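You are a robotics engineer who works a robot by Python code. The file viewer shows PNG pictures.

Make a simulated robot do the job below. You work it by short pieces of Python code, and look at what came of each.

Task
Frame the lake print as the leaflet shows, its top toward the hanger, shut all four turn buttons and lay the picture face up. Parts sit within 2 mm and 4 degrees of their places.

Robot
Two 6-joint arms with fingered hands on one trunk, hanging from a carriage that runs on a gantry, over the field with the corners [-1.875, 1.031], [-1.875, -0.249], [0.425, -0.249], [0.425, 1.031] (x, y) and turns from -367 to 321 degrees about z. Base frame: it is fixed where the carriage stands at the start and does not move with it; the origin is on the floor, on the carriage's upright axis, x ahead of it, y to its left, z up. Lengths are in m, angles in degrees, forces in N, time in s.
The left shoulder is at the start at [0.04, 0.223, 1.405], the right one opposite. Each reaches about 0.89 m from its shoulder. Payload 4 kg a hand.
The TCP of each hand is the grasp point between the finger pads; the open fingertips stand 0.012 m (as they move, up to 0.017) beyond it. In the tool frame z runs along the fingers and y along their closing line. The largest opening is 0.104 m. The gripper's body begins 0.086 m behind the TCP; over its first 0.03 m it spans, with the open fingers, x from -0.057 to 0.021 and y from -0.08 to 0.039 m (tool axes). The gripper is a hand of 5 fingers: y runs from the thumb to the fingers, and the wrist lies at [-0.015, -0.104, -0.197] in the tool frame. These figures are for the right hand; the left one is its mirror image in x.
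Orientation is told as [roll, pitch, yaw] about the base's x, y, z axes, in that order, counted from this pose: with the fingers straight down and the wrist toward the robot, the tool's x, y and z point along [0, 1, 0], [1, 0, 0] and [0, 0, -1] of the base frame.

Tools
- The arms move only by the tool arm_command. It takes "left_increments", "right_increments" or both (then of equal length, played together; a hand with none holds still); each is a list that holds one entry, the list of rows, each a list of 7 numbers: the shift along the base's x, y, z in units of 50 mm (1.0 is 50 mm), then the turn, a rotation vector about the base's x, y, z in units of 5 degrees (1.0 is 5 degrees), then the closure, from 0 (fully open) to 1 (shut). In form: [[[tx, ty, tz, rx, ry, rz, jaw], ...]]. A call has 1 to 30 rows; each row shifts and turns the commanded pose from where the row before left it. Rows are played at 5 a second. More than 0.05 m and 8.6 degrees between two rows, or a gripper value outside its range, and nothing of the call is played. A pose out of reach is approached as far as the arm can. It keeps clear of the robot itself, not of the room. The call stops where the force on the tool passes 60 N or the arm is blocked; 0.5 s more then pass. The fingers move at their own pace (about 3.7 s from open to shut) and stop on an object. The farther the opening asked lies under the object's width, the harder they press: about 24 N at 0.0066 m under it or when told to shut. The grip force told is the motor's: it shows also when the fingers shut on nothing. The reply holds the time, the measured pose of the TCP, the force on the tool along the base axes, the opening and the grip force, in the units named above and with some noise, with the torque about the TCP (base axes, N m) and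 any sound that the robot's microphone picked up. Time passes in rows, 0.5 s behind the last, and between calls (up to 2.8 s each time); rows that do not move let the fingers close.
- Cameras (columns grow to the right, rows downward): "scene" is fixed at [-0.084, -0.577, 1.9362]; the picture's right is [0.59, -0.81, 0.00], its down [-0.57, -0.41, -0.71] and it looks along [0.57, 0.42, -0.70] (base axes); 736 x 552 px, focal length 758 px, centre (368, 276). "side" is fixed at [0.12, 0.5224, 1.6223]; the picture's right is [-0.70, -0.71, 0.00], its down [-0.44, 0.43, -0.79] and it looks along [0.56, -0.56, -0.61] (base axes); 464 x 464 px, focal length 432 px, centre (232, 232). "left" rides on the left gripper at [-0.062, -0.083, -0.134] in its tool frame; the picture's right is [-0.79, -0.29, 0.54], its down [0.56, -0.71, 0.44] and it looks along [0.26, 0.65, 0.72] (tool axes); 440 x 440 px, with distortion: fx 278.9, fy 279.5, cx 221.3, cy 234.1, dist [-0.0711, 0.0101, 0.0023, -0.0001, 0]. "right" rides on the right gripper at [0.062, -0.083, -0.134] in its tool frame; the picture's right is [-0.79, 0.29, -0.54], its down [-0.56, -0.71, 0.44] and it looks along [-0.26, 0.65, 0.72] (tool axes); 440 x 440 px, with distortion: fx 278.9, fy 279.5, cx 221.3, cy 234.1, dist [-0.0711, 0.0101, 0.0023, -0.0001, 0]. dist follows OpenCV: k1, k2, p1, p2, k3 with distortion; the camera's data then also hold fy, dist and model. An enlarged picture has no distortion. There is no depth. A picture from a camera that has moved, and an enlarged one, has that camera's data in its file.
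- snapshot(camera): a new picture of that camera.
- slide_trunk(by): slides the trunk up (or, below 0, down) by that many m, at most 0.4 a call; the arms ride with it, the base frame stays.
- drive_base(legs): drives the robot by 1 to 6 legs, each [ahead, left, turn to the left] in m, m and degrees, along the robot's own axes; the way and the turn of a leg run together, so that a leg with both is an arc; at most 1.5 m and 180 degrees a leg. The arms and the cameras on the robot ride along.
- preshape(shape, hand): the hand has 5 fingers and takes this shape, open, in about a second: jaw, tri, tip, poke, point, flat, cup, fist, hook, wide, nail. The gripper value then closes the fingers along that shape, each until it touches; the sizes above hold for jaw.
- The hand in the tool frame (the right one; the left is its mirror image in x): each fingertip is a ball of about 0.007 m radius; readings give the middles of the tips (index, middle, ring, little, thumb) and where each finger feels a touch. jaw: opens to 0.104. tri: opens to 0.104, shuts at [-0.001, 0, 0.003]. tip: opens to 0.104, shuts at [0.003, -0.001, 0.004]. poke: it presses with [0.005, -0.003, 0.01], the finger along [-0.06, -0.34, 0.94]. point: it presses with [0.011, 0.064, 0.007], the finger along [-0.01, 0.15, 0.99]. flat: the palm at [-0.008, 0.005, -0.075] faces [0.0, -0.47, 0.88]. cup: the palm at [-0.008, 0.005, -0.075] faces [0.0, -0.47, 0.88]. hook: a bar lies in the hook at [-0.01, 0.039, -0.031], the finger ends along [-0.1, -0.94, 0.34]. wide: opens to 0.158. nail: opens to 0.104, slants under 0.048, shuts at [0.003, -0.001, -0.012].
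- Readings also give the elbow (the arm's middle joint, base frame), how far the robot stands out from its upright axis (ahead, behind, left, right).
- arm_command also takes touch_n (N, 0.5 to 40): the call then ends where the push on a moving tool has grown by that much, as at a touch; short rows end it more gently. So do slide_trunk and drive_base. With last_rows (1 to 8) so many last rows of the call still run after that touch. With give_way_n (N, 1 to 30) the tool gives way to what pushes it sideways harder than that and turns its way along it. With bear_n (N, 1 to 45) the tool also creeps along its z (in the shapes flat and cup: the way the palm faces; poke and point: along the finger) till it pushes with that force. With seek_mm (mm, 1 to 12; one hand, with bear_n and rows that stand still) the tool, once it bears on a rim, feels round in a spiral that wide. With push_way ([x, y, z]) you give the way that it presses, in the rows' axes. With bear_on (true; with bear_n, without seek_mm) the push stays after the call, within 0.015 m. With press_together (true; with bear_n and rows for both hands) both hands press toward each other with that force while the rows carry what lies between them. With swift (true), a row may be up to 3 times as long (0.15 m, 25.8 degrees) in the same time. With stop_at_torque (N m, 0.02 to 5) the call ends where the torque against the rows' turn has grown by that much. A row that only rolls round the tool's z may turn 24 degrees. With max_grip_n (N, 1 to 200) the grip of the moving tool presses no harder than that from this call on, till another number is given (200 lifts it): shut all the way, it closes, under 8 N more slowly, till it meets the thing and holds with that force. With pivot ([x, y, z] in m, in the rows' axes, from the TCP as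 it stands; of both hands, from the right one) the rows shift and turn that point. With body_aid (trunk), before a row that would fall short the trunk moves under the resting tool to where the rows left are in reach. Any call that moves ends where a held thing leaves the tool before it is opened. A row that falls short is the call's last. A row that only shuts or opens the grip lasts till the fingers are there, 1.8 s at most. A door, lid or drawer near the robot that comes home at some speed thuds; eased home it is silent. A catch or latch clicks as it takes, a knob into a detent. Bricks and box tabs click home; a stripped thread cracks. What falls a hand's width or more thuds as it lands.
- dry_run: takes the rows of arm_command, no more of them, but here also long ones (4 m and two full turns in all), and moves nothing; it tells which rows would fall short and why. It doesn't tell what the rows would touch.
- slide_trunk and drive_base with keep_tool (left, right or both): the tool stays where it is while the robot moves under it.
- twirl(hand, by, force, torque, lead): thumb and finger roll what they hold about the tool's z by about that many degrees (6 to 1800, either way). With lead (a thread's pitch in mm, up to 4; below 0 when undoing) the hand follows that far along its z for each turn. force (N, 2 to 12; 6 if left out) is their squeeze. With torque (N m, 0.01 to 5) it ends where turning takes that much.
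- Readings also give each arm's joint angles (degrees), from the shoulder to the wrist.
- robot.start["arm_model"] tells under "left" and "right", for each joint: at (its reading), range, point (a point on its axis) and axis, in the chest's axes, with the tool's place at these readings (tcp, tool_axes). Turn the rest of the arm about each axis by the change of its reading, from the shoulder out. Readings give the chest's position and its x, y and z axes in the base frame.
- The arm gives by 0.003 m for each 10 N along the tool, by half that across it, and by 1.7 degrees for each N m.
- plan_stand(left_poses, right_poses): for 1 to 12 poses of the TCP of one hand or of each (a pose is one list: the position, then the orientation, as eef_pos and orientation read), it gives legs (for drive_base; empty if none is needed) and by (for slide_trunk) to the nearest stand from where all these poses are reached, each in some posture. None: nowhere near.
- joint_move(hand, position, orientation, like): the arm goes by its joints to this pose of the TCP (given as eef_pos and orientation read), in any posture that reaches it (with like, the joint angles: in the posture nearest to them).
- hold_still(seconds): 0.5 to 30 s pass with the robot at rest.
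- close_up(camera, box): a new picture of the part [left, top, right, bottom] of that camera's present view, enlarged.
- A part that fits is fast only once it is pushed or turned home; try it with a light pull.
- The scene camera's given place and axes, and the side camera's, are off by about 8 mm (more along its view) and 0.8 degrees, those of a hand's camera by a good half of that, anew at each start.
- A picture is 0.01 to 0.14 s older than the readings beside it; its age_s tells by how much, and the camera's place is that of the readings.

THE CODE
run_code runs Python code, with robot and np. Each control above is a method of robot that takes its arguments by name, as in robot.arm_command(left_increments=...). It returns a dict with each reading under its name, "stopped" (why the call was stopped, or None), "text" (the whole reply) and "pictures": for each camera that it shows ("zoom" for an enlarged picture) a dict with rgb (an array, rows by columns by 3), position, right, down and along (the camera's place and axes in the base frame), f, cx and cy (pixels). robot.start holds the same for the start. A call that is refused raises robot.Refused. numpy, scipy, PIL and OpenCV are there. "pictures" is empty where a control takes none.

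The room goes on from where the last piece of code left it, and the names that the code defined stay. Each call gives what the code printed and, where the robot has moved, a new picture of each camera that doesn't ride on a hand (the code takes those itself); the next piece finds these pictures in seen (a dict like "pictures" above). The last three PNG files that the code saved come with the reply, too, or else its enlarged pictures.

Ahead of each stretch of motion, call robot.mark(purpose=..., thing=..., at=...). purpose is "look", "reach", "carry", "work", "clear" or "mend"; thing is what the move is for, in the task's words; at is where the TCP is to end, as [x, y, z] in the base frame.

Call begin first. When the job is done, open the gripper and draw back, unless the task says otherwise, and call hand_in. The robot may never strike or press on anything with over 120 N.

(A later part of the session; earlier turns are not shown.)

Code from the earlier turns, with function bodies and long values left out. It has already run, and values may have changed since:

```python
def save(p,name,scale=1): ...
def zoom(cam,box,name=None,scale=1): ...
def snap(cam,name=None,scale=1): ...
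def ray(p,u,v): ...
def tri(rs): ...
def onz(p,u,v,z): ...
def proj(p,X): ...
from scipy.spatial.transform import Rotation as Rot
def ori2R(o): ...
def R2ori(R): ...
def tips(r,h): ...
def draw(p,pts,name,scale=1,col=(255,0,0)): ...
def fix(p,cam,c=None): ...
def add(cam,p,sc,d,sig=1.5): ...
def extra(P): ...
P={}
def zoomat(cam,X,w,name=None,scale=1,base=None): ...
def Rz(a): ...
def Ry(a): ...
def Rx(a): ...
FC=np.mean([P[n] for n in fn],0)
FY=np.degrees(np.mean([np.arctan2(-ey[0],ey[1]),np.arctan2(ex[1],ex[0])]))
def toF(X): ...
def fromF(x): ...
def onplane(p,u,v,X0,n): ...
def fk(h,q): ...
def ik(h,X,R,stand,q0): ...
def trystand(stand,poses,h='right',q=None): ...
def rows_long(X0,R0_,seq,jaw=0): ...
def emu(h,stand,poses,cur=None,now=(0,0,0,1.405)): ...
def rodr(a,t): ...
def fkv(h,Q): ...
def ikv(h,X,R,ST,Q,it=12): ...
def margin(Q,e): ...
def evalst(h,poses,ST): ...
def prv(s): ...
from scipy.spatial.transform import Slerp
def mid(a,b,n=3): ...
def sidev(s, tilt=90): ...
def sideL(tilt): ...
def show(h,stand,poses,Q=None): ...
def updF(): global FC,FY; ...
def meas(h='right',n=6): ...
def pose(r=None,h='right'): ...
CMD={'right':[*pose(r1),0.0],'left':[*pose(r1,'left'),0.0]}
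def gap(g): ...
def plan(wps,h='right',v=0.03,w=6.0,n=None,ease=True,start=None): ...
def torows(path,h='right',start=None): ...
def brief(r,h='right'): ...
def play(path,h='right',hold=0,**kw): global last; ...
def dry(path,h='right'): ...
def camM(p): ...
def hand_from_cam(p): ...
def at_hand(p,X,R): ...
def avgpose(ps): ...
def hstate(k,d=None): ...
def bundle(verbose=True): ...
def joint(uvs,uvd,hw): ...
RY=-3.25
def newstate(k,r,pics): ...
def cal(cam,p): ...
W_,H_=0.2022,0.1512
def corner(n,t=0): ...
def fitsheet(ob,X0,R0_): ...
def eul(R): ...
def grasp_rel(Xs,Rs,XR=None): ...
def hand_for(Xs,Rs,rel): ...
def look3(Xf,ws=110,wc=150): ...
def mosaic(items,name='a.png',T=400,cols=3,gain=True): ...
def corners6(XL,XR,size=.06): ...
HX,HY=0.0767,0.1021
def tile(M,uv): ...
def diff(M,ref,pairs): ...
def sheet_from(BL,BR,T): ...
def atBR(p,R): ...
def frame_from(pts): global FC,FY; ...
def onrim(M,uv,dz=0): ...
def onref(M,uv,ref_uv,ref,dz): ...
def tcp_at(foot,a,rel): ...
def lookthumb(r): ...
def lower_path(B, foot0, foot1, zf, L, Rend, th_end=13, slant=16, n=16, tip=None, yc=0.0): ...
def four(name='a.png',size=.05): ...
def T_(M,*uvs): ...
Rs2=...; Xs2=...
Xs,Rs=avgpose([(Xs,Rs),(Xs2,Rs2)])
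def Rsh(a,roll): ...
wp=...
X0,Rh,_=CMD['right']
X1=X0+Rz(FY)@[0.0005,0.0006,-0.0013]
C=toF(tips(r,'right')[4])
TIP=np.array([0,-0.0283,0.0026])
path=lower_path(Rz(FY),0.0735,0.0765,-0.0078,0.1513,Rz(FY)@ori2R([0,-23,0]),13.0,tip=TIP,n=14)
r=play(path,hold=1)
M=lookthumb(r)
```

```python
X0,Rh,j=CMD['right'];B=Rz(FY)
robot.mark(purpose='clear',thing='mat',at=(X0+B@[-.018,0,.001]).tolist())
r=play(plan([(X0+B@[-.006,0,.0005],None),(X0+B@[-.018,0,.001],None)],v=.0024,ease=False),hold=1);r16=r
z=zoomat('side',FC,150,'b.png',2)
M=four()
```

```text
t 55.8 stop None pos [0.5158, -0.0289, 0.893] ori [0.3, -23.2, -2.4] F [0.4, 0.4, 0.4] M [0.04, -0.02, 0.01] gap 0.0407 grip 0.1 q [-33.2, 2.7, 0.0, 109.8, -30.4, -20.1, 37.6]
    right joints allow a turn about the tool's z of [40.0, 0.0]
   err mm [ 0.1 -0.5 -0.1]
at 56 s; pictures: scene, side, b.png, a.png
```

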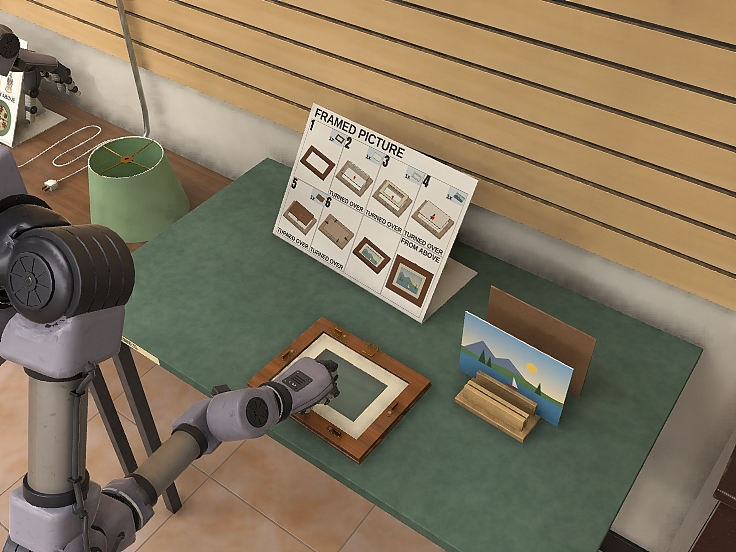

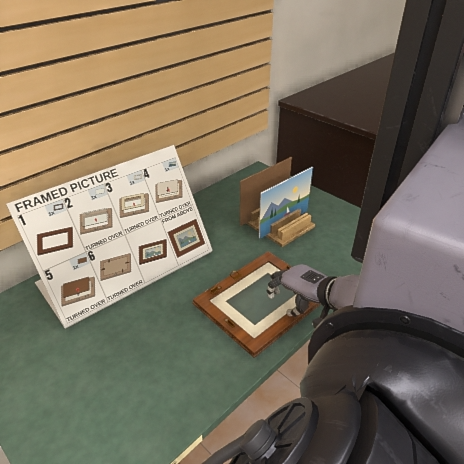

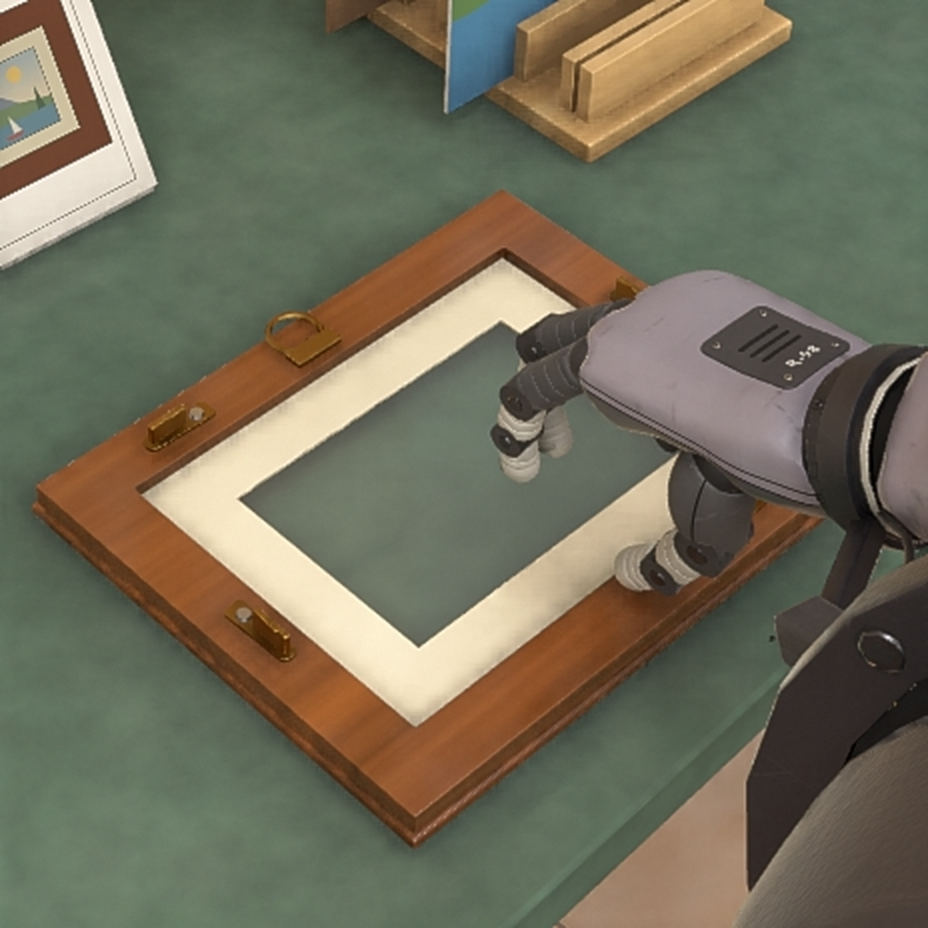

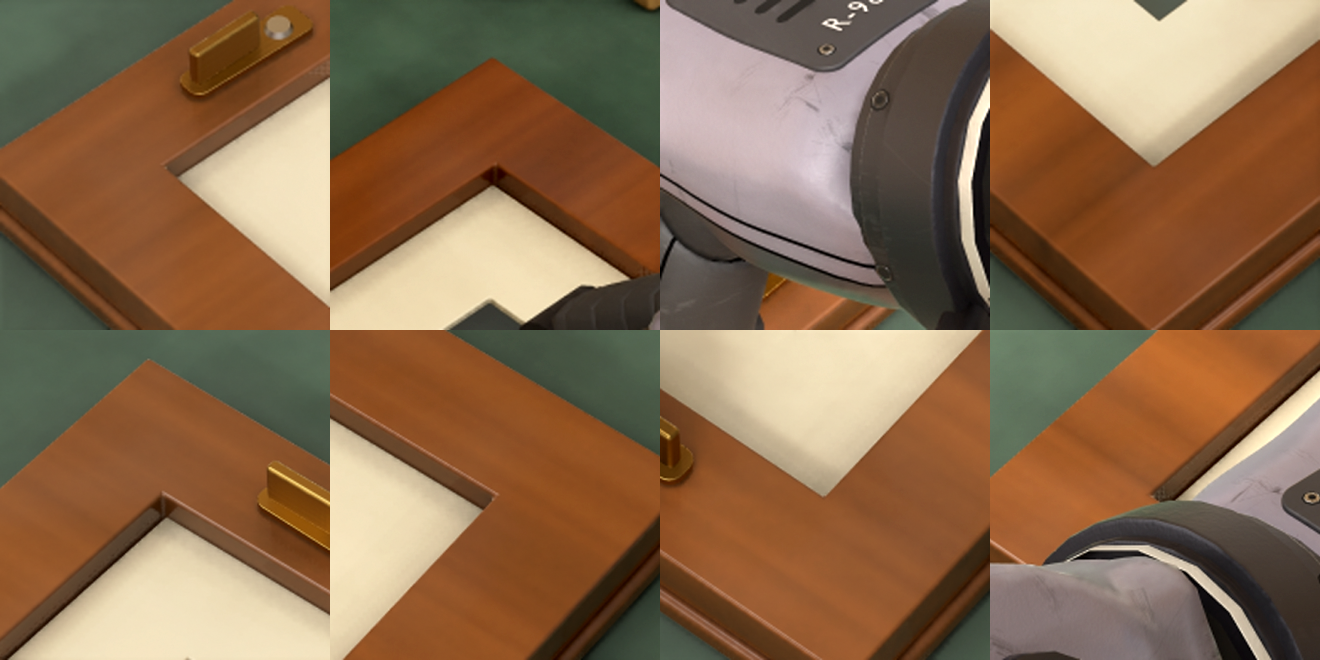

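```python
frame_from([([HX,HY],onrim(M,(163,165))),([HX,-HY],onrim(M,(496,164))),([-HX,HY],onrim(M,(1155,167))),([HX,HY],onrim(M,(163,492))),([HX,-HY],onrim(M,(497,496))),([-HX,-HY],onrim(M,(825,497))),([-HX,HY],onrim(M,(1152,495)))])
STAND=(0.119,0.218,9.2,1.4047)
TILT=20
Rg=Rz(RY)@ori2R([-(90-TILT),0,0])
edge=P['pr_L'].copy();print(P['pr_L'],P['pr_BL'],P['pr_R'])
Gp=np.array([edge[0]-0.0002,edge[1]-.0002,0.928])+Rz(RY)@[0,-0.012,0]
# print frame: origin at front face, middle of the free (right) edge; z toward the held edge
Rs0=Rz(RY)@Rx(-90);Xs0=np.array([P['pr_R'][0]-.001,P['pr_R'][1],1.0149-H_/2])
relp=grasp_rel(Xs0,Rs0,(Gp,Rg));print(relp[0])
BP=Rz(FY+90)
def fromB(x): return FC+BP@np.array(x)
def toB(X): return BP.T@(np.array(X)-FC)
hv=hand_for(fromB([0.094,0,0.016]),BP@Ry(-21),relp);print(hv[0],R2ori(hv[1]))
appr=plan([([0.55,-0.04,0.945],[-12,-15,-3],gap(.014)),(Gp+[-0.03,0.065,0.03],Rz(RY)@ori2R([-60,0,0])),(Gp+Rz(RY)@[0,0.028,0.004],Rg,None,.015)],v=.022,w=5.5)
print(len(appr),dry(appr));show('right',STAND,[(p[0],p[1]) for p in appr[::3]])
sl=Slerp([0,1],Rot.from_matrix([Rg,hv[1]]))
carry=plan([(Gp+[0,0,.038],None,None,.008),(Gp+[-0.01,0.03,.085],sl(.08).as_matrix(),None,.016),([0.66,-0.11,1.10],sl(.5).as_matrix()),(hv[0]+[0.01,-0.015,.025],sl(.93).as_matrix()),(*hv,None,.012)],v=.024,w=6,start=[Gp,Rg,1.0])
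def sheetpts(X,R,rel,w,l):
    Rs=R@rel[1].T;Xs=X-Rs@rel[0]
    g=np.array([[0,a,b] for a in np.linspace(-w/2,w/2,9) for b in np.linspace(0,l,11)]);return Xs+g@Rs.T
def boxd(pts,c,hs,yaw):
    q=np.abs((pts-c)@Rz(yaw))-hs;return np.linalg.norm(q.clip(0),axis=1).min()
def clear(pts): return [round(1000*v) for v in(boxd(pts,[0.745,-0.292,0.872],[.085,.062,.023],RY),boxd(pts,[0.8054,-0.296,0.94],[.002,.102,.076],RY),boxd(pts,FC,[.11,.13,.012],FY),pts[:,2].min()-.851)]
print(len(carry))
for p in carry[4::2]: print(p[0],clear(sheetpts(p[0],p[1],relp,H_,W_)))
show('right',STAND,[(p[0],p[1]) for p in carry[::4]]+[hv,(fromB([-0.066,0.011,0.025]),BP@ori2R([0,-21,0])),(fromB([-0.085,0.011,0.025]),BP@ori2R([0,-21,0]))],[17,9,48,-88,-56,30])
```

```text
frame [ 0.5775 -0.0309  0.8668] -2.5176251833706202 [[0.3, 0.2], [0.1, -0.3], [-0.5, 0.2], [0.4, 0.7], [0.2, -0.6], [-0.3, -0.4], [-0.2, 0.3]]
[ 0.7322 -0.1902  1.0149] [ 0.7318 -0.1906  0.862 ] [ 0.7204 -0.3926  1.015 ]
[0.0011 0.0113 0.1906]
[ 0.5674 -0.0037  1.0611] [ 20.     -21.      87.4824]
18 every row is in reach
   [ 0.519 -0.029  0.901] [ -1. -22.  -2.] [-32.   1. 112. -28. -24.  32.]  11 el [ 0.04 -0.03  1.1 ] wr [ 0.35 -0.03  1.04]
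   [ 0.552 -0.041  0.945] [-13. -15.  -3.] [-22.  -4. 119. -28. -49.  16.]  0 el [0.09 0.01 1.08] wr [ 0.4  -0.    1.11]
   [ 0.6   -0.065  0.953] [-28. -10.  -2.] [-10.  -4. 109. -40. -56.  11.]  -1 el [0.16 0.02 1.06] wr [0.47 0.02 1.11]
   [ 0.654 -0.1    0.957] [-43.  -5.  -2.] [  1.  -1.  93. -51. -60.  10.]  5 el [0.23 0.02 1.06] wr [0.54 0.03 1.1 ]
   [ 0.698 -0.134  0.958] [-58.  -0.  -3.] [ 11.   1.  74. -63. -61.  12.]  11 el [0.29 0.01 1.07] wr [0.6  0.03 1.07]
   [ 0.725 -0.164  0.942] [-67.   0.  -3.] [ 17.   5.  58. -73. -58.  21.]  17 el [ 0.33 -0.    1.09] wr [0.63 0.02 1.03]
32
[ 0.7313 -0.2023  0.9589] [0, 78, 57, 44]
[ 0.7295 -0.1959  0.9816] [16, 72, 62, 58]
[ 0.7225 -0.175   1.0093] [30, 67, 76, 74]
[ 0.7138 -0.1605  1.0328] [30, 53, 89, 74]
[ 0.7021 -0.1479  1.0574] [31, 41, 99, 75]
[ 0.6883 -0.1357  1.0794] [32, 34, 96, 76]
[ 0.6734 -0.1229  1.0949] [30, 25, 76, 73]
[ 0.6585 -0.1084  1.1   ] [50, 19, 40, 64]
[ 0.6413 -0.0904  1.0993] [79, 32, 25, 53]
[ 0.622  -0.07    1.0974] [108, 72, 18, 46]
[ 0.6029 -0.0492  1.0943] [151, 134, 15, 43]
[ 0.5865 -0.0303  1.0901] [204, 198, 16, 44]
[ 0.575  -0.0154  1.0835] [244, 232, 18, 46]
[ 0.5684 -0.0055  1.0651] [260, 244, 7, 34]
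   [ 0.731 -0.202  0.93 ] [-70.   0.  -3.] [ 18.   9.  50. -76. -55.  27.]  25 el [ 0.34 -0.02  1.09] wr [ 0.64 -0.02  1.01]
   [ 0.731 -0.202  0.959] [-70.   0.  -3.] [ 17.   9.  58. -72. -57.  20.]  25 el [ 0.33 -0.03  1.09] wr [ 0.64 -0.02  1.04]
   [ 0.722 -0.175  1.009] [-64.   4.   3.] [ 13.   7.  79. -55. -60.  -4.]  22 el [ 0.31 -0.02  1.08] wr [ 0.62 -0.01  1.12]
   [ 0.702 -0.148  1.057] [-47.  10.  20.] [ 11.  12. 105. -19. -76. -31.]  31 el [ 0.3  -0.05  1.08] wr [ 0.58 -0.05  1.22]
   [ 0.673 -0.123  1.095] [-29.  11.  38.] [ 11.  28. 119.  19. -93. -30.]  22 el [ 0.31 -0.14  1.11] wr [ 0.57 -0.1   1.29]
   [ 0.641 -0.09   1.099] [-11.   6.  56.] [  7.  48. 122.  59. -84. -24.]  22 el [ 0.29 -0.24  1.18] wr [ 0.58 -0.15  1.31]
   [ 0.603 -0.049  1.094] [ 4. -4. 72.] [  7.  54. 116.  88. -81. -35.]  24 el [ 0.29 -0.26  1.21] wr [ 0.59 -0.17  1.28]
   [ 0.575 -0.015  1.084] [ 16. -16.  84.] [ 13.  46. 104. 104. -94. -46.]  21 el [ 0.31 -0.23  1.18] wr [ 0.63 -0.17  1.23]
   [ 0.567 -0.004  1.061] [ 20. -21.  87.] [  14.   41.   98.  105. -101.  -51.]  14 el [ 0.32 -0.2   1.16] wr [ 0.64 -0.17  1.19]
   [ 0.564 -0.096  0.892] [  0. -21.  87.] [  3.  42.  77. 101. -84. -94.]  31 el [ 0.27 -0.22  1.15] wr [ 0.57 -0.27  1.04]
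   [ 0.563 -0.115  0.892] [  0. -21.  87.] [  4.  43.  74. 102. -85. -96.]  30 el [ 0.28 -0.22  1.16] wr [ 0.57 -0.28  1.04]
at 56 s; pictures: scene, side
```

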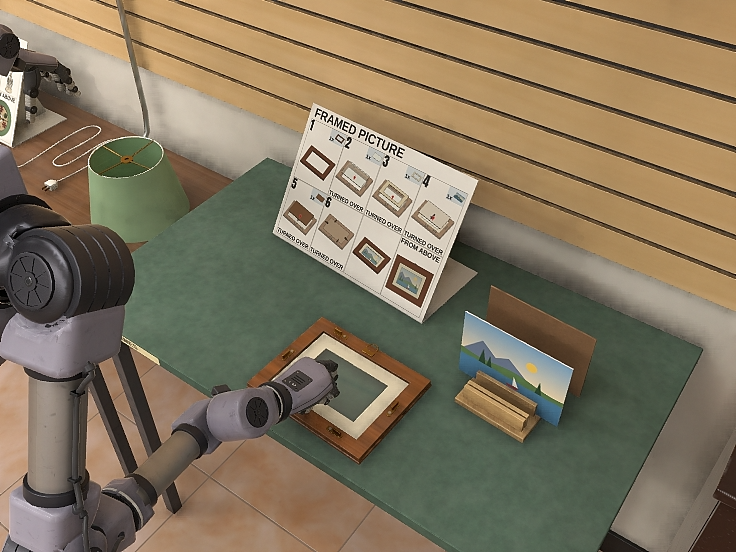

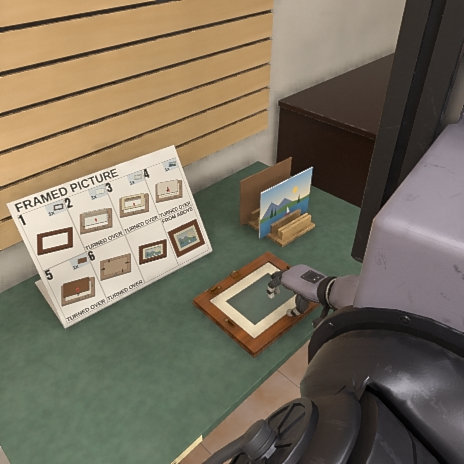

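```python
robot.mark(purpose='reach',thing='lake print',at=Gp.tolist())
appr=plan([([0.55,-0.058,0.945],[-10,-15,-3],gap(.014)),(Gp+[-0.03,0.06,0.03],Rz(RY)@ori2R([-58,0,0])),(Gp+Rz(RY)@[0,0.03,0.003],Rg,None,.015)],v=.022,w=5.5)
print(dry(appr));r=play(appr,hold=1);r17=r
print(r['right_fingertips'])
h=snap('right');draw(fix(h,'right'),np.array([P[n] for n in('pr_L','pr_R','bk_L','pr_BL','bk_BL')]),'a.png',2)
print((hand_from_cam(h)[0]-CMD['right'][0])*1000)
k=zoomat('scene',Gp+[0,0.03,0],130);draw(fix(k,'scene'),np.vstack([tips(r,'right'),[P[n] for n in('pr_L','pr_BL','bk_L')]]),'b.png',1.5)
```

```text
every row is in reach
t 59.9 stop None pos [0.7324, -0.1716, 0.9304] ori [-70.1, -0.1, -3.4] F [0.1, 0.3, -0.5] M [0.03, -0.01, 0.02] gap 0.0117 grip 0.0 q [19.4, 5.5, 0.0, 49.5, -78.9, -57.0, 27.6]
    right joints allow a turn about the tool's z of [40.0, -90.0]
   err mm [-0.6  0.8 -0.6]
[[0.0073, 0.0135, 0.0041], [-0.0096, 0.0146, 0.0039], [-0.0257, -0.0071, -0.0542], [-0.0428, -0.0104, -0.0621], [0.0003, -0.0148, 0.0044]]
[0.696  0.0346 0.8011]
at 60 s; pictures: scene, side, a.png, b.png
```

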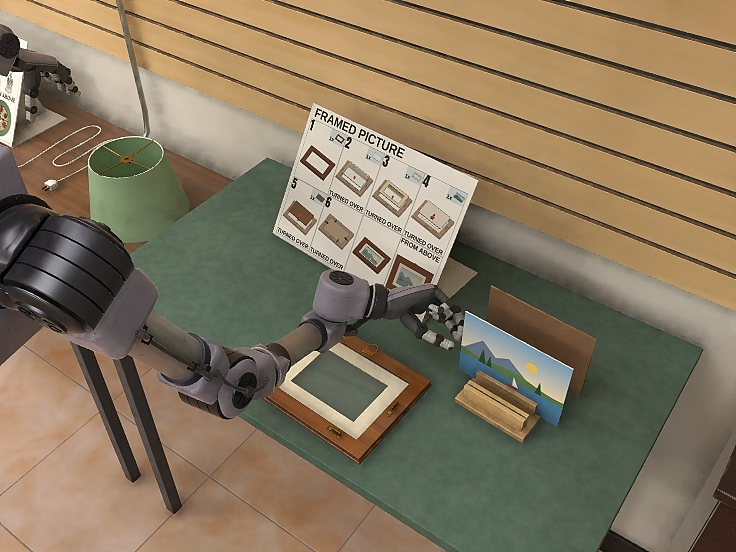

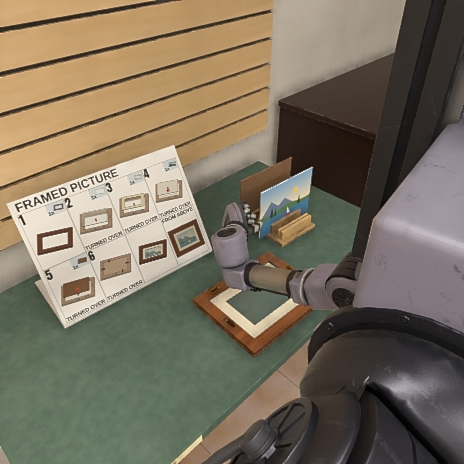

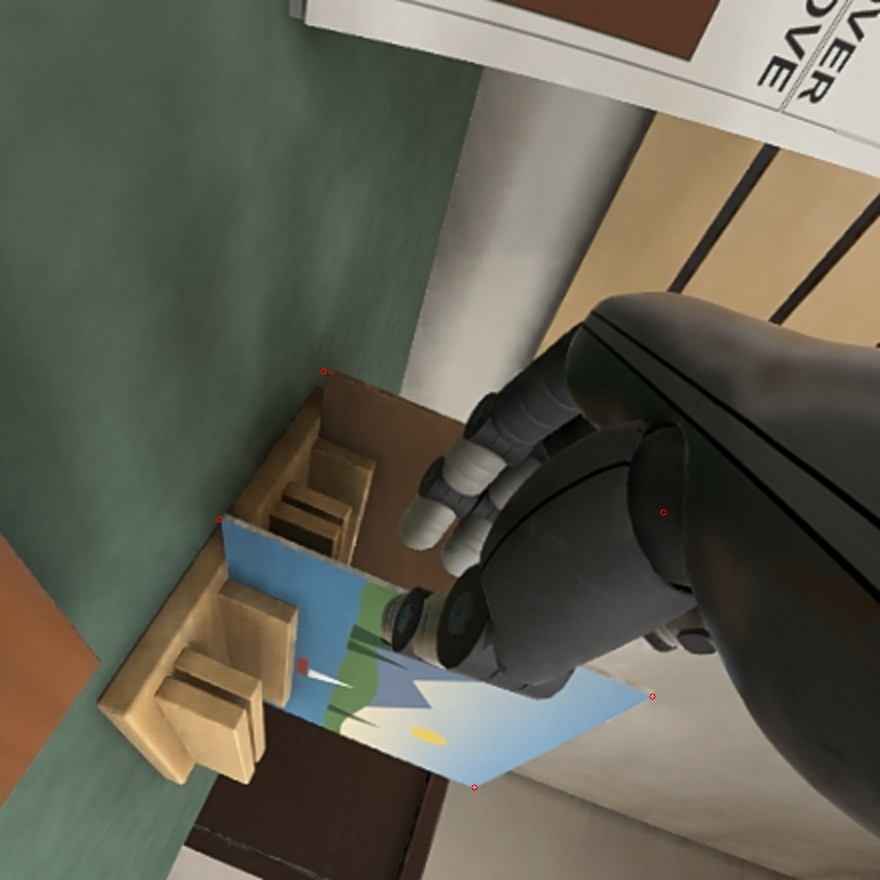

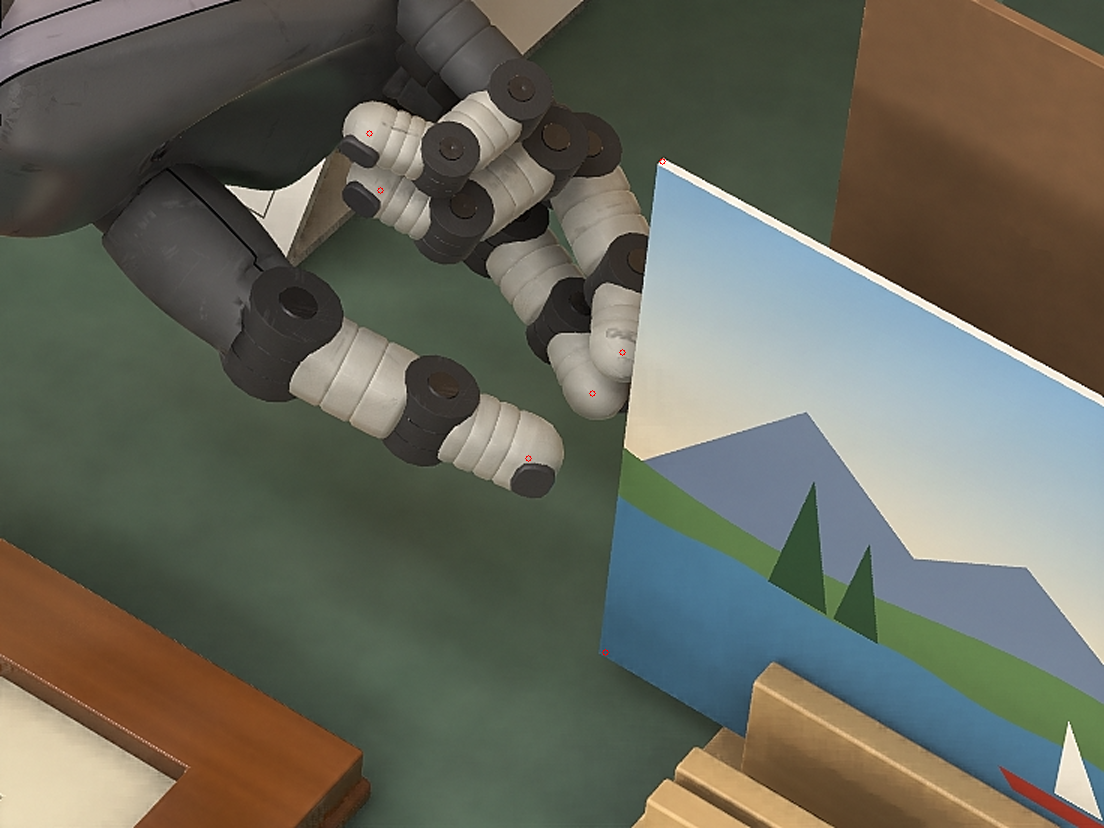

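```python
Gp=Gp+[-0.0003,-0.0005,0]
r=play(plan([(Gp,Rg)],v=.005,ease=False),touch_n=3)
assert not r['stopped']
r=play([(Gp,Rg,1.0)],hold=1,max_grip_n=22)
assert r['right_grip_force']>10
relp=grasp_rel(Xs0,Rs0)
hv=hand_for(fromB([0.092,0,0.018]),BP@Ry(-21),relp)
robot.mark(purpose='carry',thing='lake print',at=hv[0].tolist())
sl=Slerp([0,1],Rot.from_matrix([Rg,hv[1]]))
r=play(plan([(Gp+[0,0,.038],None,None,.008),(Gp+[-0.004,0.012,.06],sl(.03).as_matrix(),None,.012)],v=.01));r18=r
Rs=CMD['right'][1]@relp[1].T;Xs=CMD['right'][0]-Rs@relp[0]
def pc(n,t=0): return np.array([t,H_/2*(1 if n[1]=='L' else -1),W_*(n[0]=='T')])
k=zoomat('scene',Xs+Rs@[0,0,.1],200);draw(fix(k,'scene'),np.array([Xs+Rs@pc(n) for n in('BL','BR','TL','TR')]),'b.png',1.5)
```

```text
t 61.8 stop None pos [0.7318, -0.2029, 0.9265] ori [-70.1, -0.1, -3.4] F [-1.0, 0.2, -0.4] M [0.0, 0.01, 0.0] gap 0.0117 grip 0.2 q [18.7, 8.6, 0.0, 49.1, -76.8, -54.8, 28.2]
    right joints allow a turn about the tool's z of [40.0, -90.0]
   err mm [ 0.8 -0.1 -1.5]
t 62.9 stop None pos [0.7317, -0.2027, 0.9268] ori [-70.1, -0.1, -3.4] F [-0.7, -0.2, 0.0] M [0.01, 0.03, 0.02] gap 0.0 grip 21.4 q [18.7, 8.6, 0.0, 49.3, -76.8, -54.8, 28.2]
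    left_mean force [-0.02, -0.02, -0.03]
    right_mean force [0.26, 0.05, 0.11]
    right_touch [[0.006, 0.0024, 0.004], [-0.0098, 0.0021, 0.0028], None, None, [-0.0013, -0.0003, 0.0034]]
    right joints allow a turn about the tool's z of [40.0, -90.0]
   err mm [ 0.7  0.1 -1.2]
t 65.0 stop None pos [0.7275, -0.1912, 0.9889] ori [-67.4, 1.5, -0.7] F [0.0, -0.6, -1.1] M [0.03, 0.03, 0.01] gap 0.0 grip 22.4 q [14.8, 8.1, 0.0, 69.0, -63.7, -58.0, 8.1]
    right_touch [[0.0059, 0.002, 0.0037], [-0.0096, 0.0025, 0.0025], None, None, [-0.0011, 0.0011, 0.0031]]
    right joints allow a turn about the tool's z of [70.0, -110.0]
   err mm [ 0.5 -0.4  0.9]
at 65 s; pictures: scene, side, b.png
```

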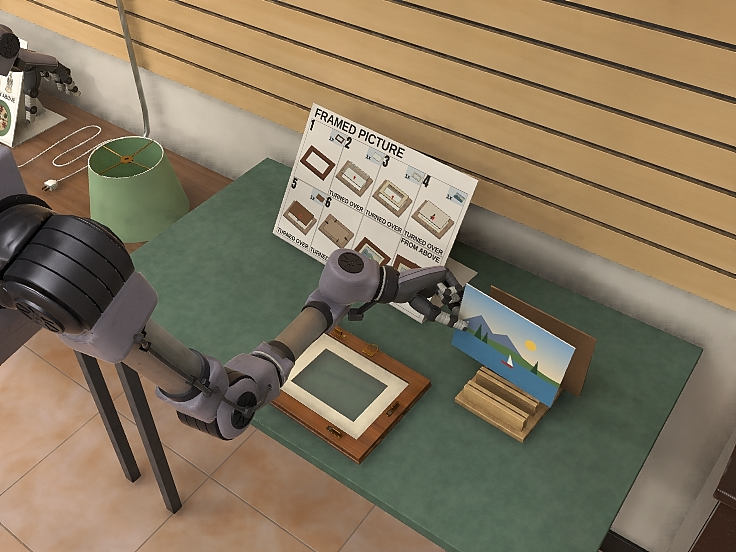

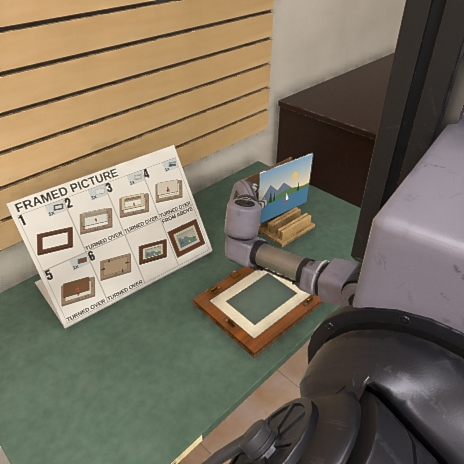

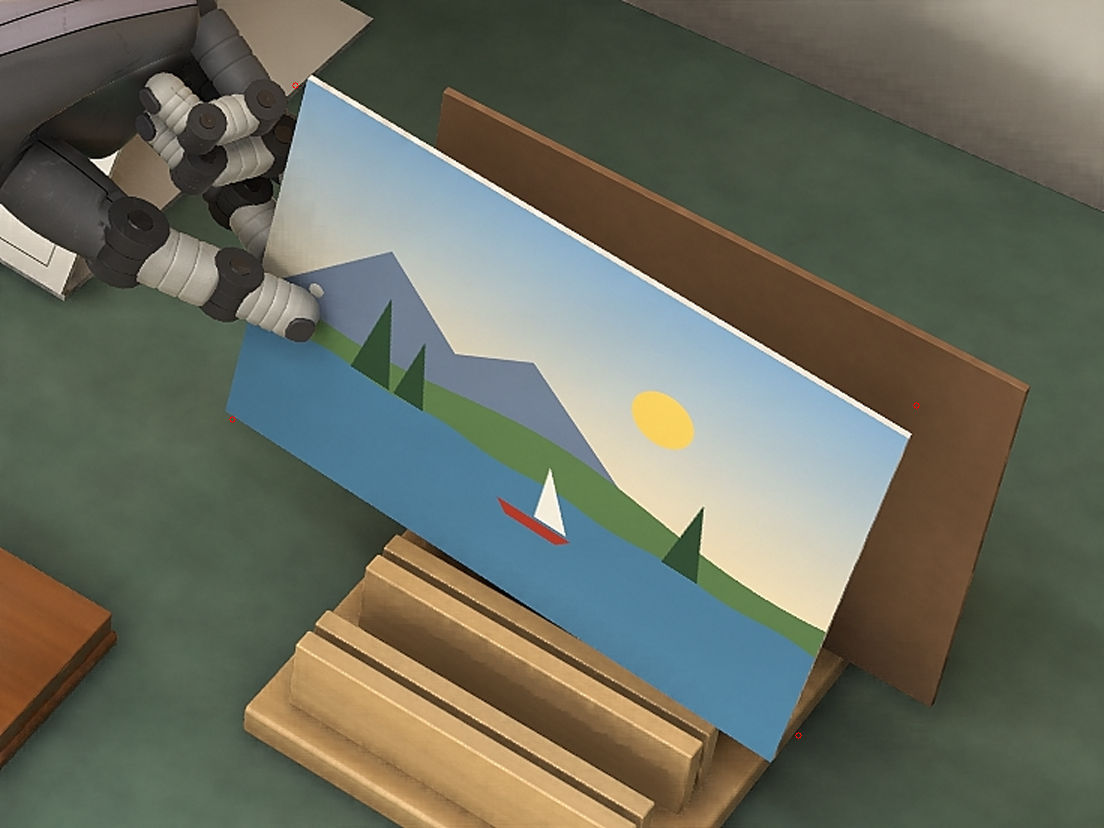

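```python
kk=zoomat('side',Xs+Rs@[0,0,.1],100,'a.png',2)
```

```text
at 65 s; pictures: a.png
```

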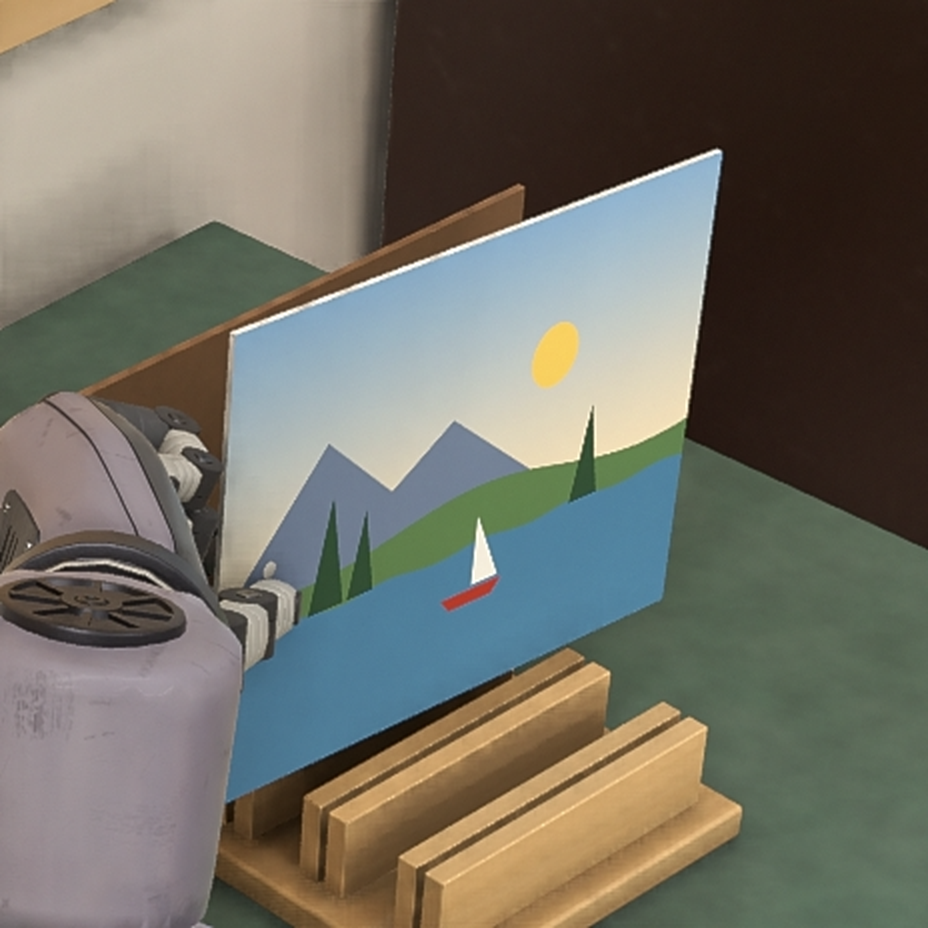

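```python
corner_long=corner;corner=pc
Xs,Rs=fitsheet([('scene',k,1.5,{'TR':(307,82),'TL':(225,410),'BR':(908,438),'BL':(772,762)}),('side',kk,2,{'TR':(235,338),'BR':(722,154),'BL':(663,598)})],Xs,Rs)
rel2=grasp_rel(Xs,Rs);print(rel2[0],eul(relp[1]@rel2[1].T))
hv=hand_for(fromB([0.092,0,0.018]),BP@Ry(-18),rel2);print(hv[0],R2ori(hv[1]))
sl=Slerp([0,1],Rot.from_matrix([CMD['right'][1],hv[1]]))
carry=plan([([0.705,-0.155,1.035],sl(.12).as_matrix(),None,.02),([0.645,-0.095,1.10],sl(.5).as_matrix()),(hv[0]+[0.008,-0.012,.027],sl(.93).as_matrix()),(*hv,None,.012)],v=.024,w=6)
print(len(carry),dry(carry))
for p in carry[::2]: print(p[0],clear(sheetpts(p[0],p[1],rel2,H_,W_)))
```

```text
res mm [ 0.2 -0.2  0.5  0.6 -0.5  0.2 -0.5 -0.3  0.3 -0.2 -0.3 -0.3 -0.2  0.1]
[-0.0005  0.0112  0.1894] [1.97 2.84 0.91]
[0.5677 0.0025 1.0647] [ 18.3429 -20.8709  86.6124]
25 every row is in reach
[ 0.7246 -0.1865  0.9938] [19, 80, 66, 61]
[ 0.7126 -0.166   1.0213] [27, 75, 80, 71]
[ 0.6985 -0.1471  1.045 ] [30, 67, 90, 74]
[ 0.684  -0.132   1.0669] [30, 57, 91, 74]
[ 0.6693 -0.1185  1.0856] [30, 47, 79, 74]
[ 0.6544 -0.1047  1.0976] [41, 38, 51, 70]
[ 0.6394 -0.0887  1.1   ] [70, 43, 32, 60]
[ 0.6227 -0.0693  1.0994] [97, 62, 24, 51]
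[ 0.6056 -0.0484  1.098 ] [131, 112, 19, 47]
[ 0.5901 -0.0287  1.0958] [180, 173, 19, 47]
[ 0.578  -0.0127  1.0927] [231, 226, 23, 50]
[ 0.5705 -0.0019  1.0793] [258, 248, 16, 44]
[0.5677 0.0025 1.0647] [266, 252, 6, 34]
at 65 s; pictures: scene, side
```

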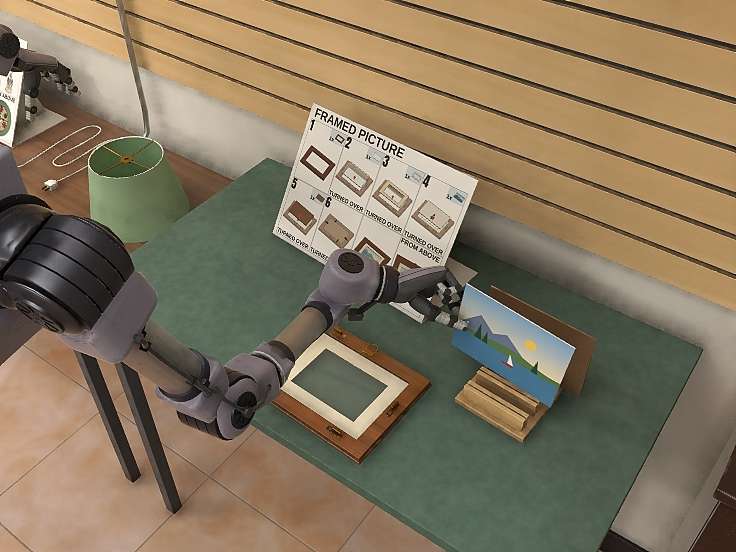

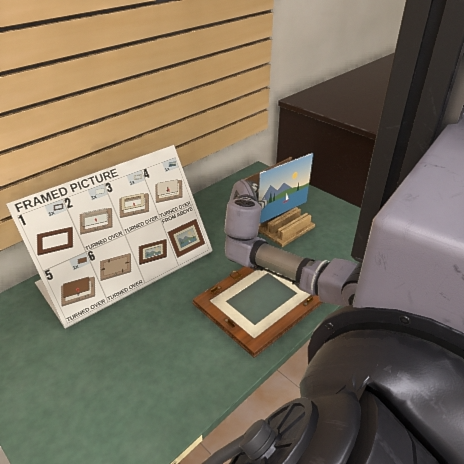

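```python
r=play(carry,hold=1);r19=r
M=corners6(fromB([.092,.075,.008]),fromB([.092,-.075,.008]),.07)
Rs=BP@Ry(-18);Xs=fromB([0.092,0,.018])
M2=mosaic([(c,Xs+Rs@corner(n),.05) for n in('TL','TR') for c in('side','scene')],'b.png',300,4)
```

```text
t 70.4 stop None pos [0.5671, 0.0021, 1.0656] ori [18.4, -20.7, 86.5] F [0.2, 0.1, -0.1] M [-0.03, 0.0, 0.0] gap 0.0 grip 21.9 q [13.0, 41.6, 0.0, 100.6, 104.8, -97.3, -50.3]
    right_touch [[0.0055, 0.0011, 0.0036], [-0.01, 0.0024, 0.0025], None, None, [0.0005, 0.0, 0.003]]
    right joints allow a turn about the tool's z of [110.0, -20.0]
   err mm [-0.6 -0.4  0.9]
at 70 s; pictures: scene, side, a.png, b.png
```

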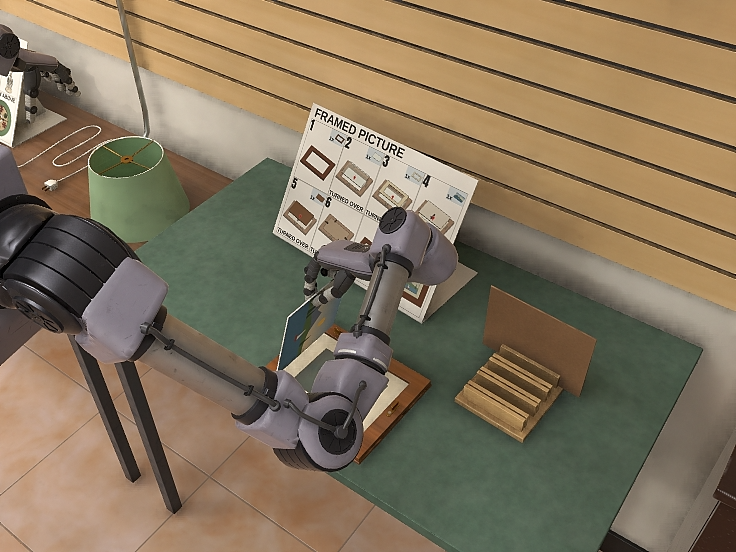

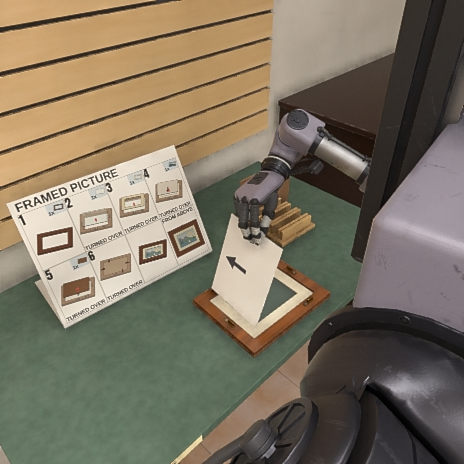

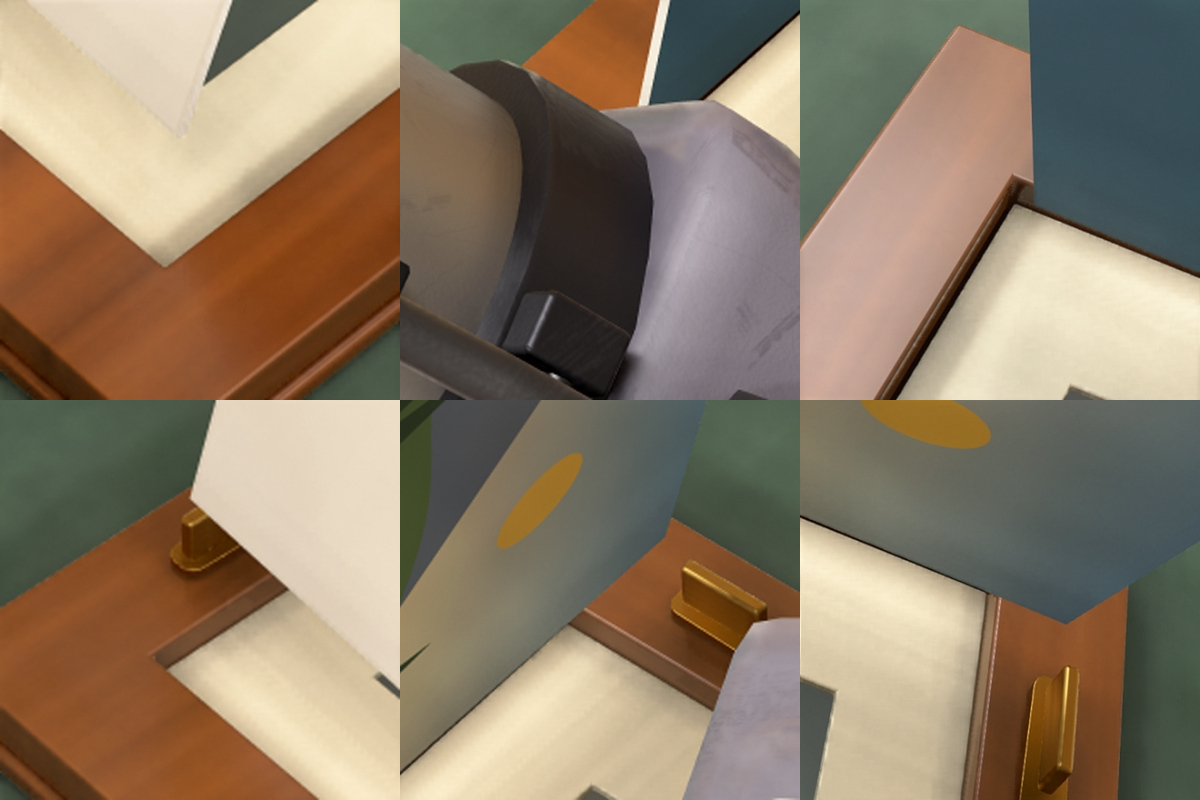

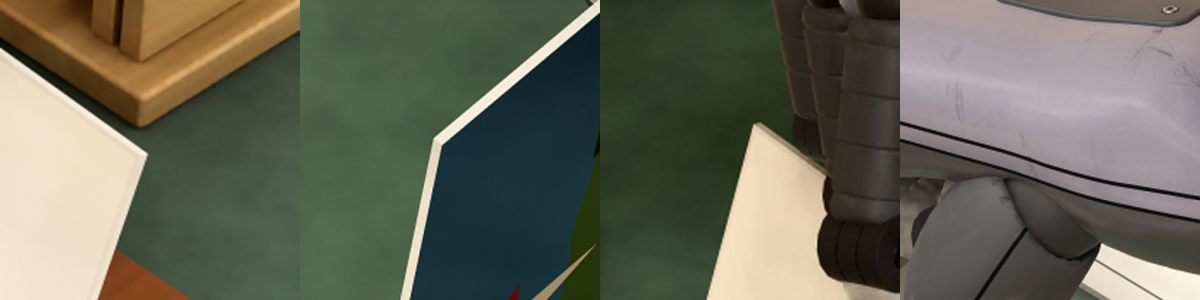

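```python
Xs,Rs=fitsheet([('side',M[0],1,{'BL2':(181,138)}),('side',M[3],1,{'BR2':(190,498)}),('scene',M[4],1,{'BR':(665,536)}),('side',M2[0],1,{'TL':(147,154)}),('scene',M2[1],1,{'TL':(441,146)}),('side',M2[2],1,{'TR':(757,123)})],Xs,Rs)
print(toB(Xs),eul(BP.T@Rs),Rs.T@(CMD['right'][0]-Xs),[toB(Xs+Rs@corner(n)) for n in('BL','BR')])
BL=diff(M,[-HX,HY,0],[((165,267),(189,134)),((1013,175),(1034,202))]);print(toB(BL))
print(toB(T_(M,(665,536),(1066,624))))
```

```text
res mm [-0.2 -0.7  0.2 -0.1 -0.3 -0.  -0.3  0.1  0.   0.1  0.2  0.4]
[ 0.0859 -0.0082  0.0194] [ -2.27 -16.26  -0.74] [-0.0011  0.0114  0.1869] [array([0.0877, 0.0673, 0.0165]), array([ 0.0841, -0.0837,  0.0223])]
  F [-68.   88.   16.6] res [0.1 0.1] shift [[0.1, -0.1, 0.1], [0.2, 0.2, 0.1]]
[0.088  0.068  0.0166]
  F [83.1 82.8 23.2] [0.4 0.4]
[ 0.0828 -0.0831  0.0232]
at 70 s; pictures: none, as the robot has not moved
```

```python
Xs=Xs+BP@[-0.0002,0.0003,0.0002];Rs=Rz(-0.2)@Rs
rel=grasp_rel(Xs,Rs)
def atBLp(p,a,roll): 
    R=BP@Rx(roll)@Ry(-a);return hand_for(fromB(p)-R@corner('BL'),R,rel)
wp=[(*atBLp([0.0955,0.0735,0.002],18,-1.9),None,.004),
    (*atBLp([0.0970,0.0735,-0.0028],18,-1.9),None,.003),
    (*atBLp([0.0975,0.0770,-0.0031],18,-1.9),None,.002),
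    (*atBLp([0.0980,0.0768,-0.0035],18,0),None,.002)]
path=plan(wp,ease=False);print(len(path),dry(path))
r=play(path,hold=1,touch_n=3);r20=r
M=corners6(fromB([.098,.075,0]),fromB([.098,-.075,0]),.05)
```

```text
12 every row is in reach
t 73.2 stop None pos [0.5678, 0.0102, 1.04] ori [20.8, -22.5, 87.4] F [0.8, 0.0, 0.4] M [0.02, 0.0, 0.01] gap 0.0 grip 22.1 q [14.1, 37.1, 0.0, 95.2, 102.5, -101.1, -53.6]
    right_touch [[0.0057, 0.0017, 0.0039], [-0.0102, 0.0018, 0.0028], None, None, [-0.0003, -0.0004, 0.0028]]
    right joints allow a turn about the tool's z of [110.0, -10.0]
   err mm [ 0.6  1.3 -0.5]
at 73 s; pictures: scene, side, a.png
```

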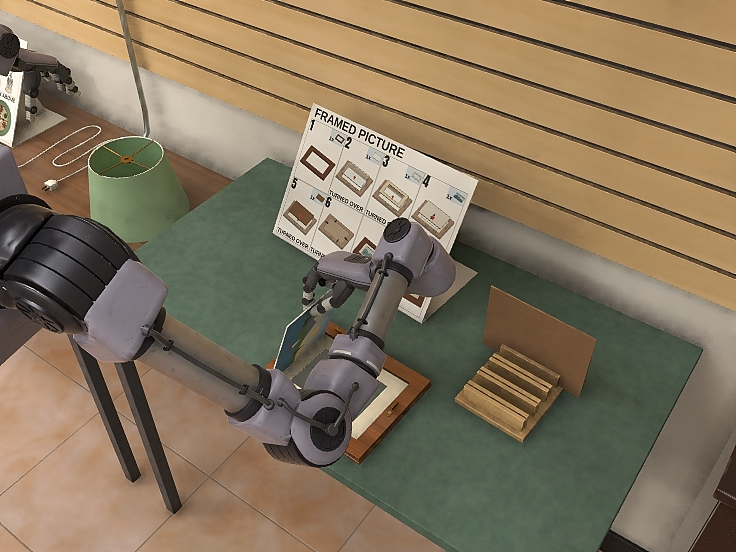

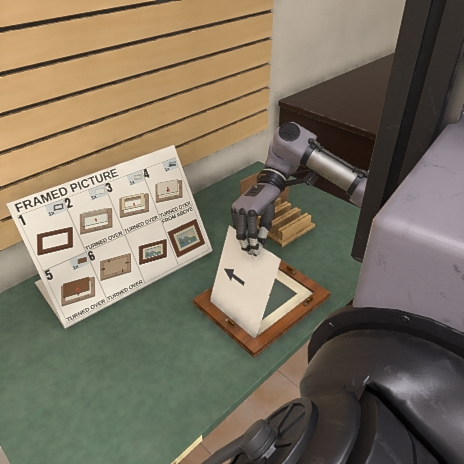

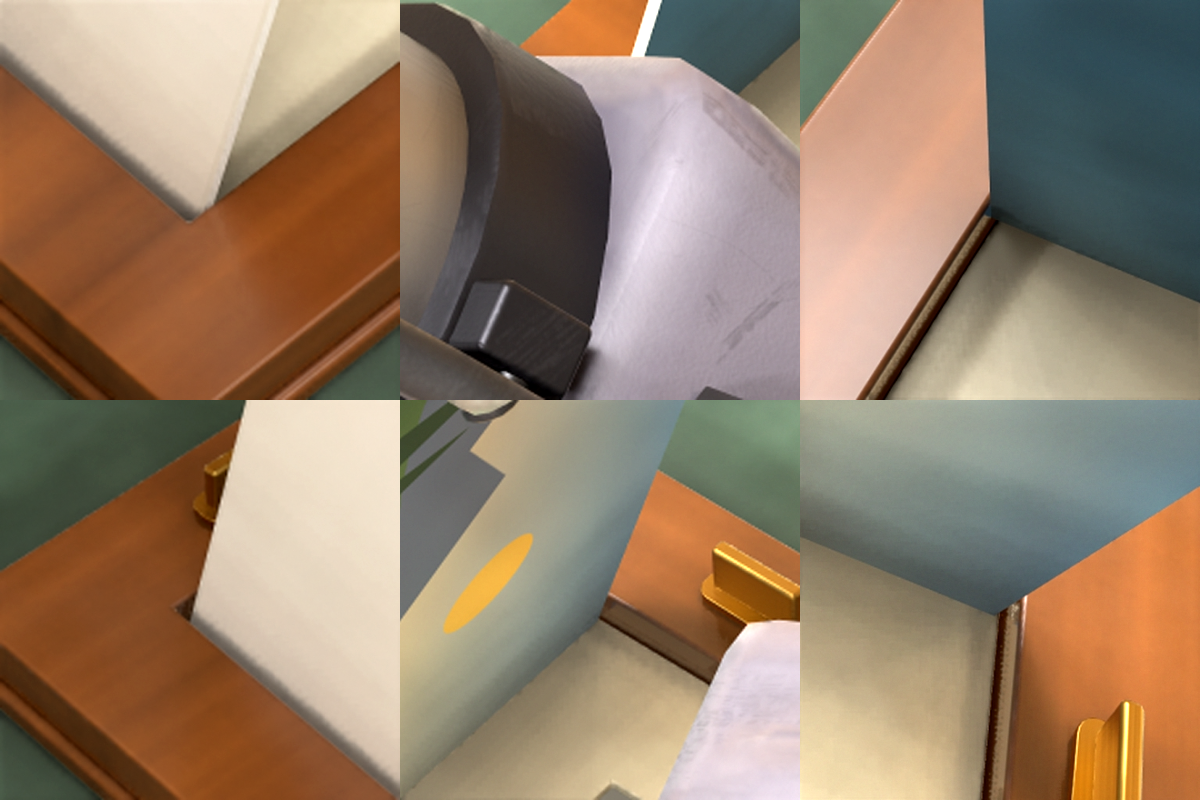

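```python
print(toB(T_(M,(599,617),(997,615))))
CMD['right'][0],CMD['right'][1]=avgpose([pose(r20),hand_from_cam(M[2]),CMD['right'][:2]])
X0,Rh,_=CMD['right']
X1=X0+BP@[0.0003,-0.0008,-0.0008]
r=play([(X1,Rh,1.0)]+[(X1+[0,0,-.0001*i],Rh,gap(.04)) for i in range(1,7)]);r21=r
print(toB(tips(r,'right')[4]),r['right_fingertips'])
def lookthumbB(r):
    T=tips(r,'right')[4]
    return mosaic([('side',T,.09),('scene',T,.12),('right',T,.08),('side',fromB([.1,.075,0]),.05),('side',fromB([.1,-.075,0]),.05),('scene',fromB([.1,-.075,0]),.05)])
M=lookthumbB(r)
Rs=BP@Ry(-24.5);Xs=fromB([0.099,0,-.0058])
M2=mosaic([(c,Xs+Rs@corner(n),.05) for n in('TL','TR') for c in('side','scene')],'b.png',300,4)
```

```text
F [ 77.9 101.3  -8.7] [0.2 0.2]
[ 0.1013 -0.0779 -0.0087]
t 76.1 stop None pos [0.5684, 0.0082, 1.0383] ori [20.7, -22.5, 87.4] F [-0.2, 0.0, 1.5] M [-0.01, -0.02, -0.01] gap 0.0379 grip 0.0 q [14.3, 36.9, 0.0, 94.8, 102.3, -101.2, -53.8]
    right joints allow a turn about the tool's z of [110.0, -10.0]
   err mm [-0.2 -1.3 -0.7]
[0.0157 0.0116 0.159 ] [[0.0084, 0.0268, 0.0038], [-0.0097, 0.0265, 0.0038], [-0.026, -0.008, -0.0559], [-0.0427, -0.0098, -0.0624], [-0.0003, -0.026, 0.0029]]
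at 76 s; pictures: scene, side, a.png, b.png
```

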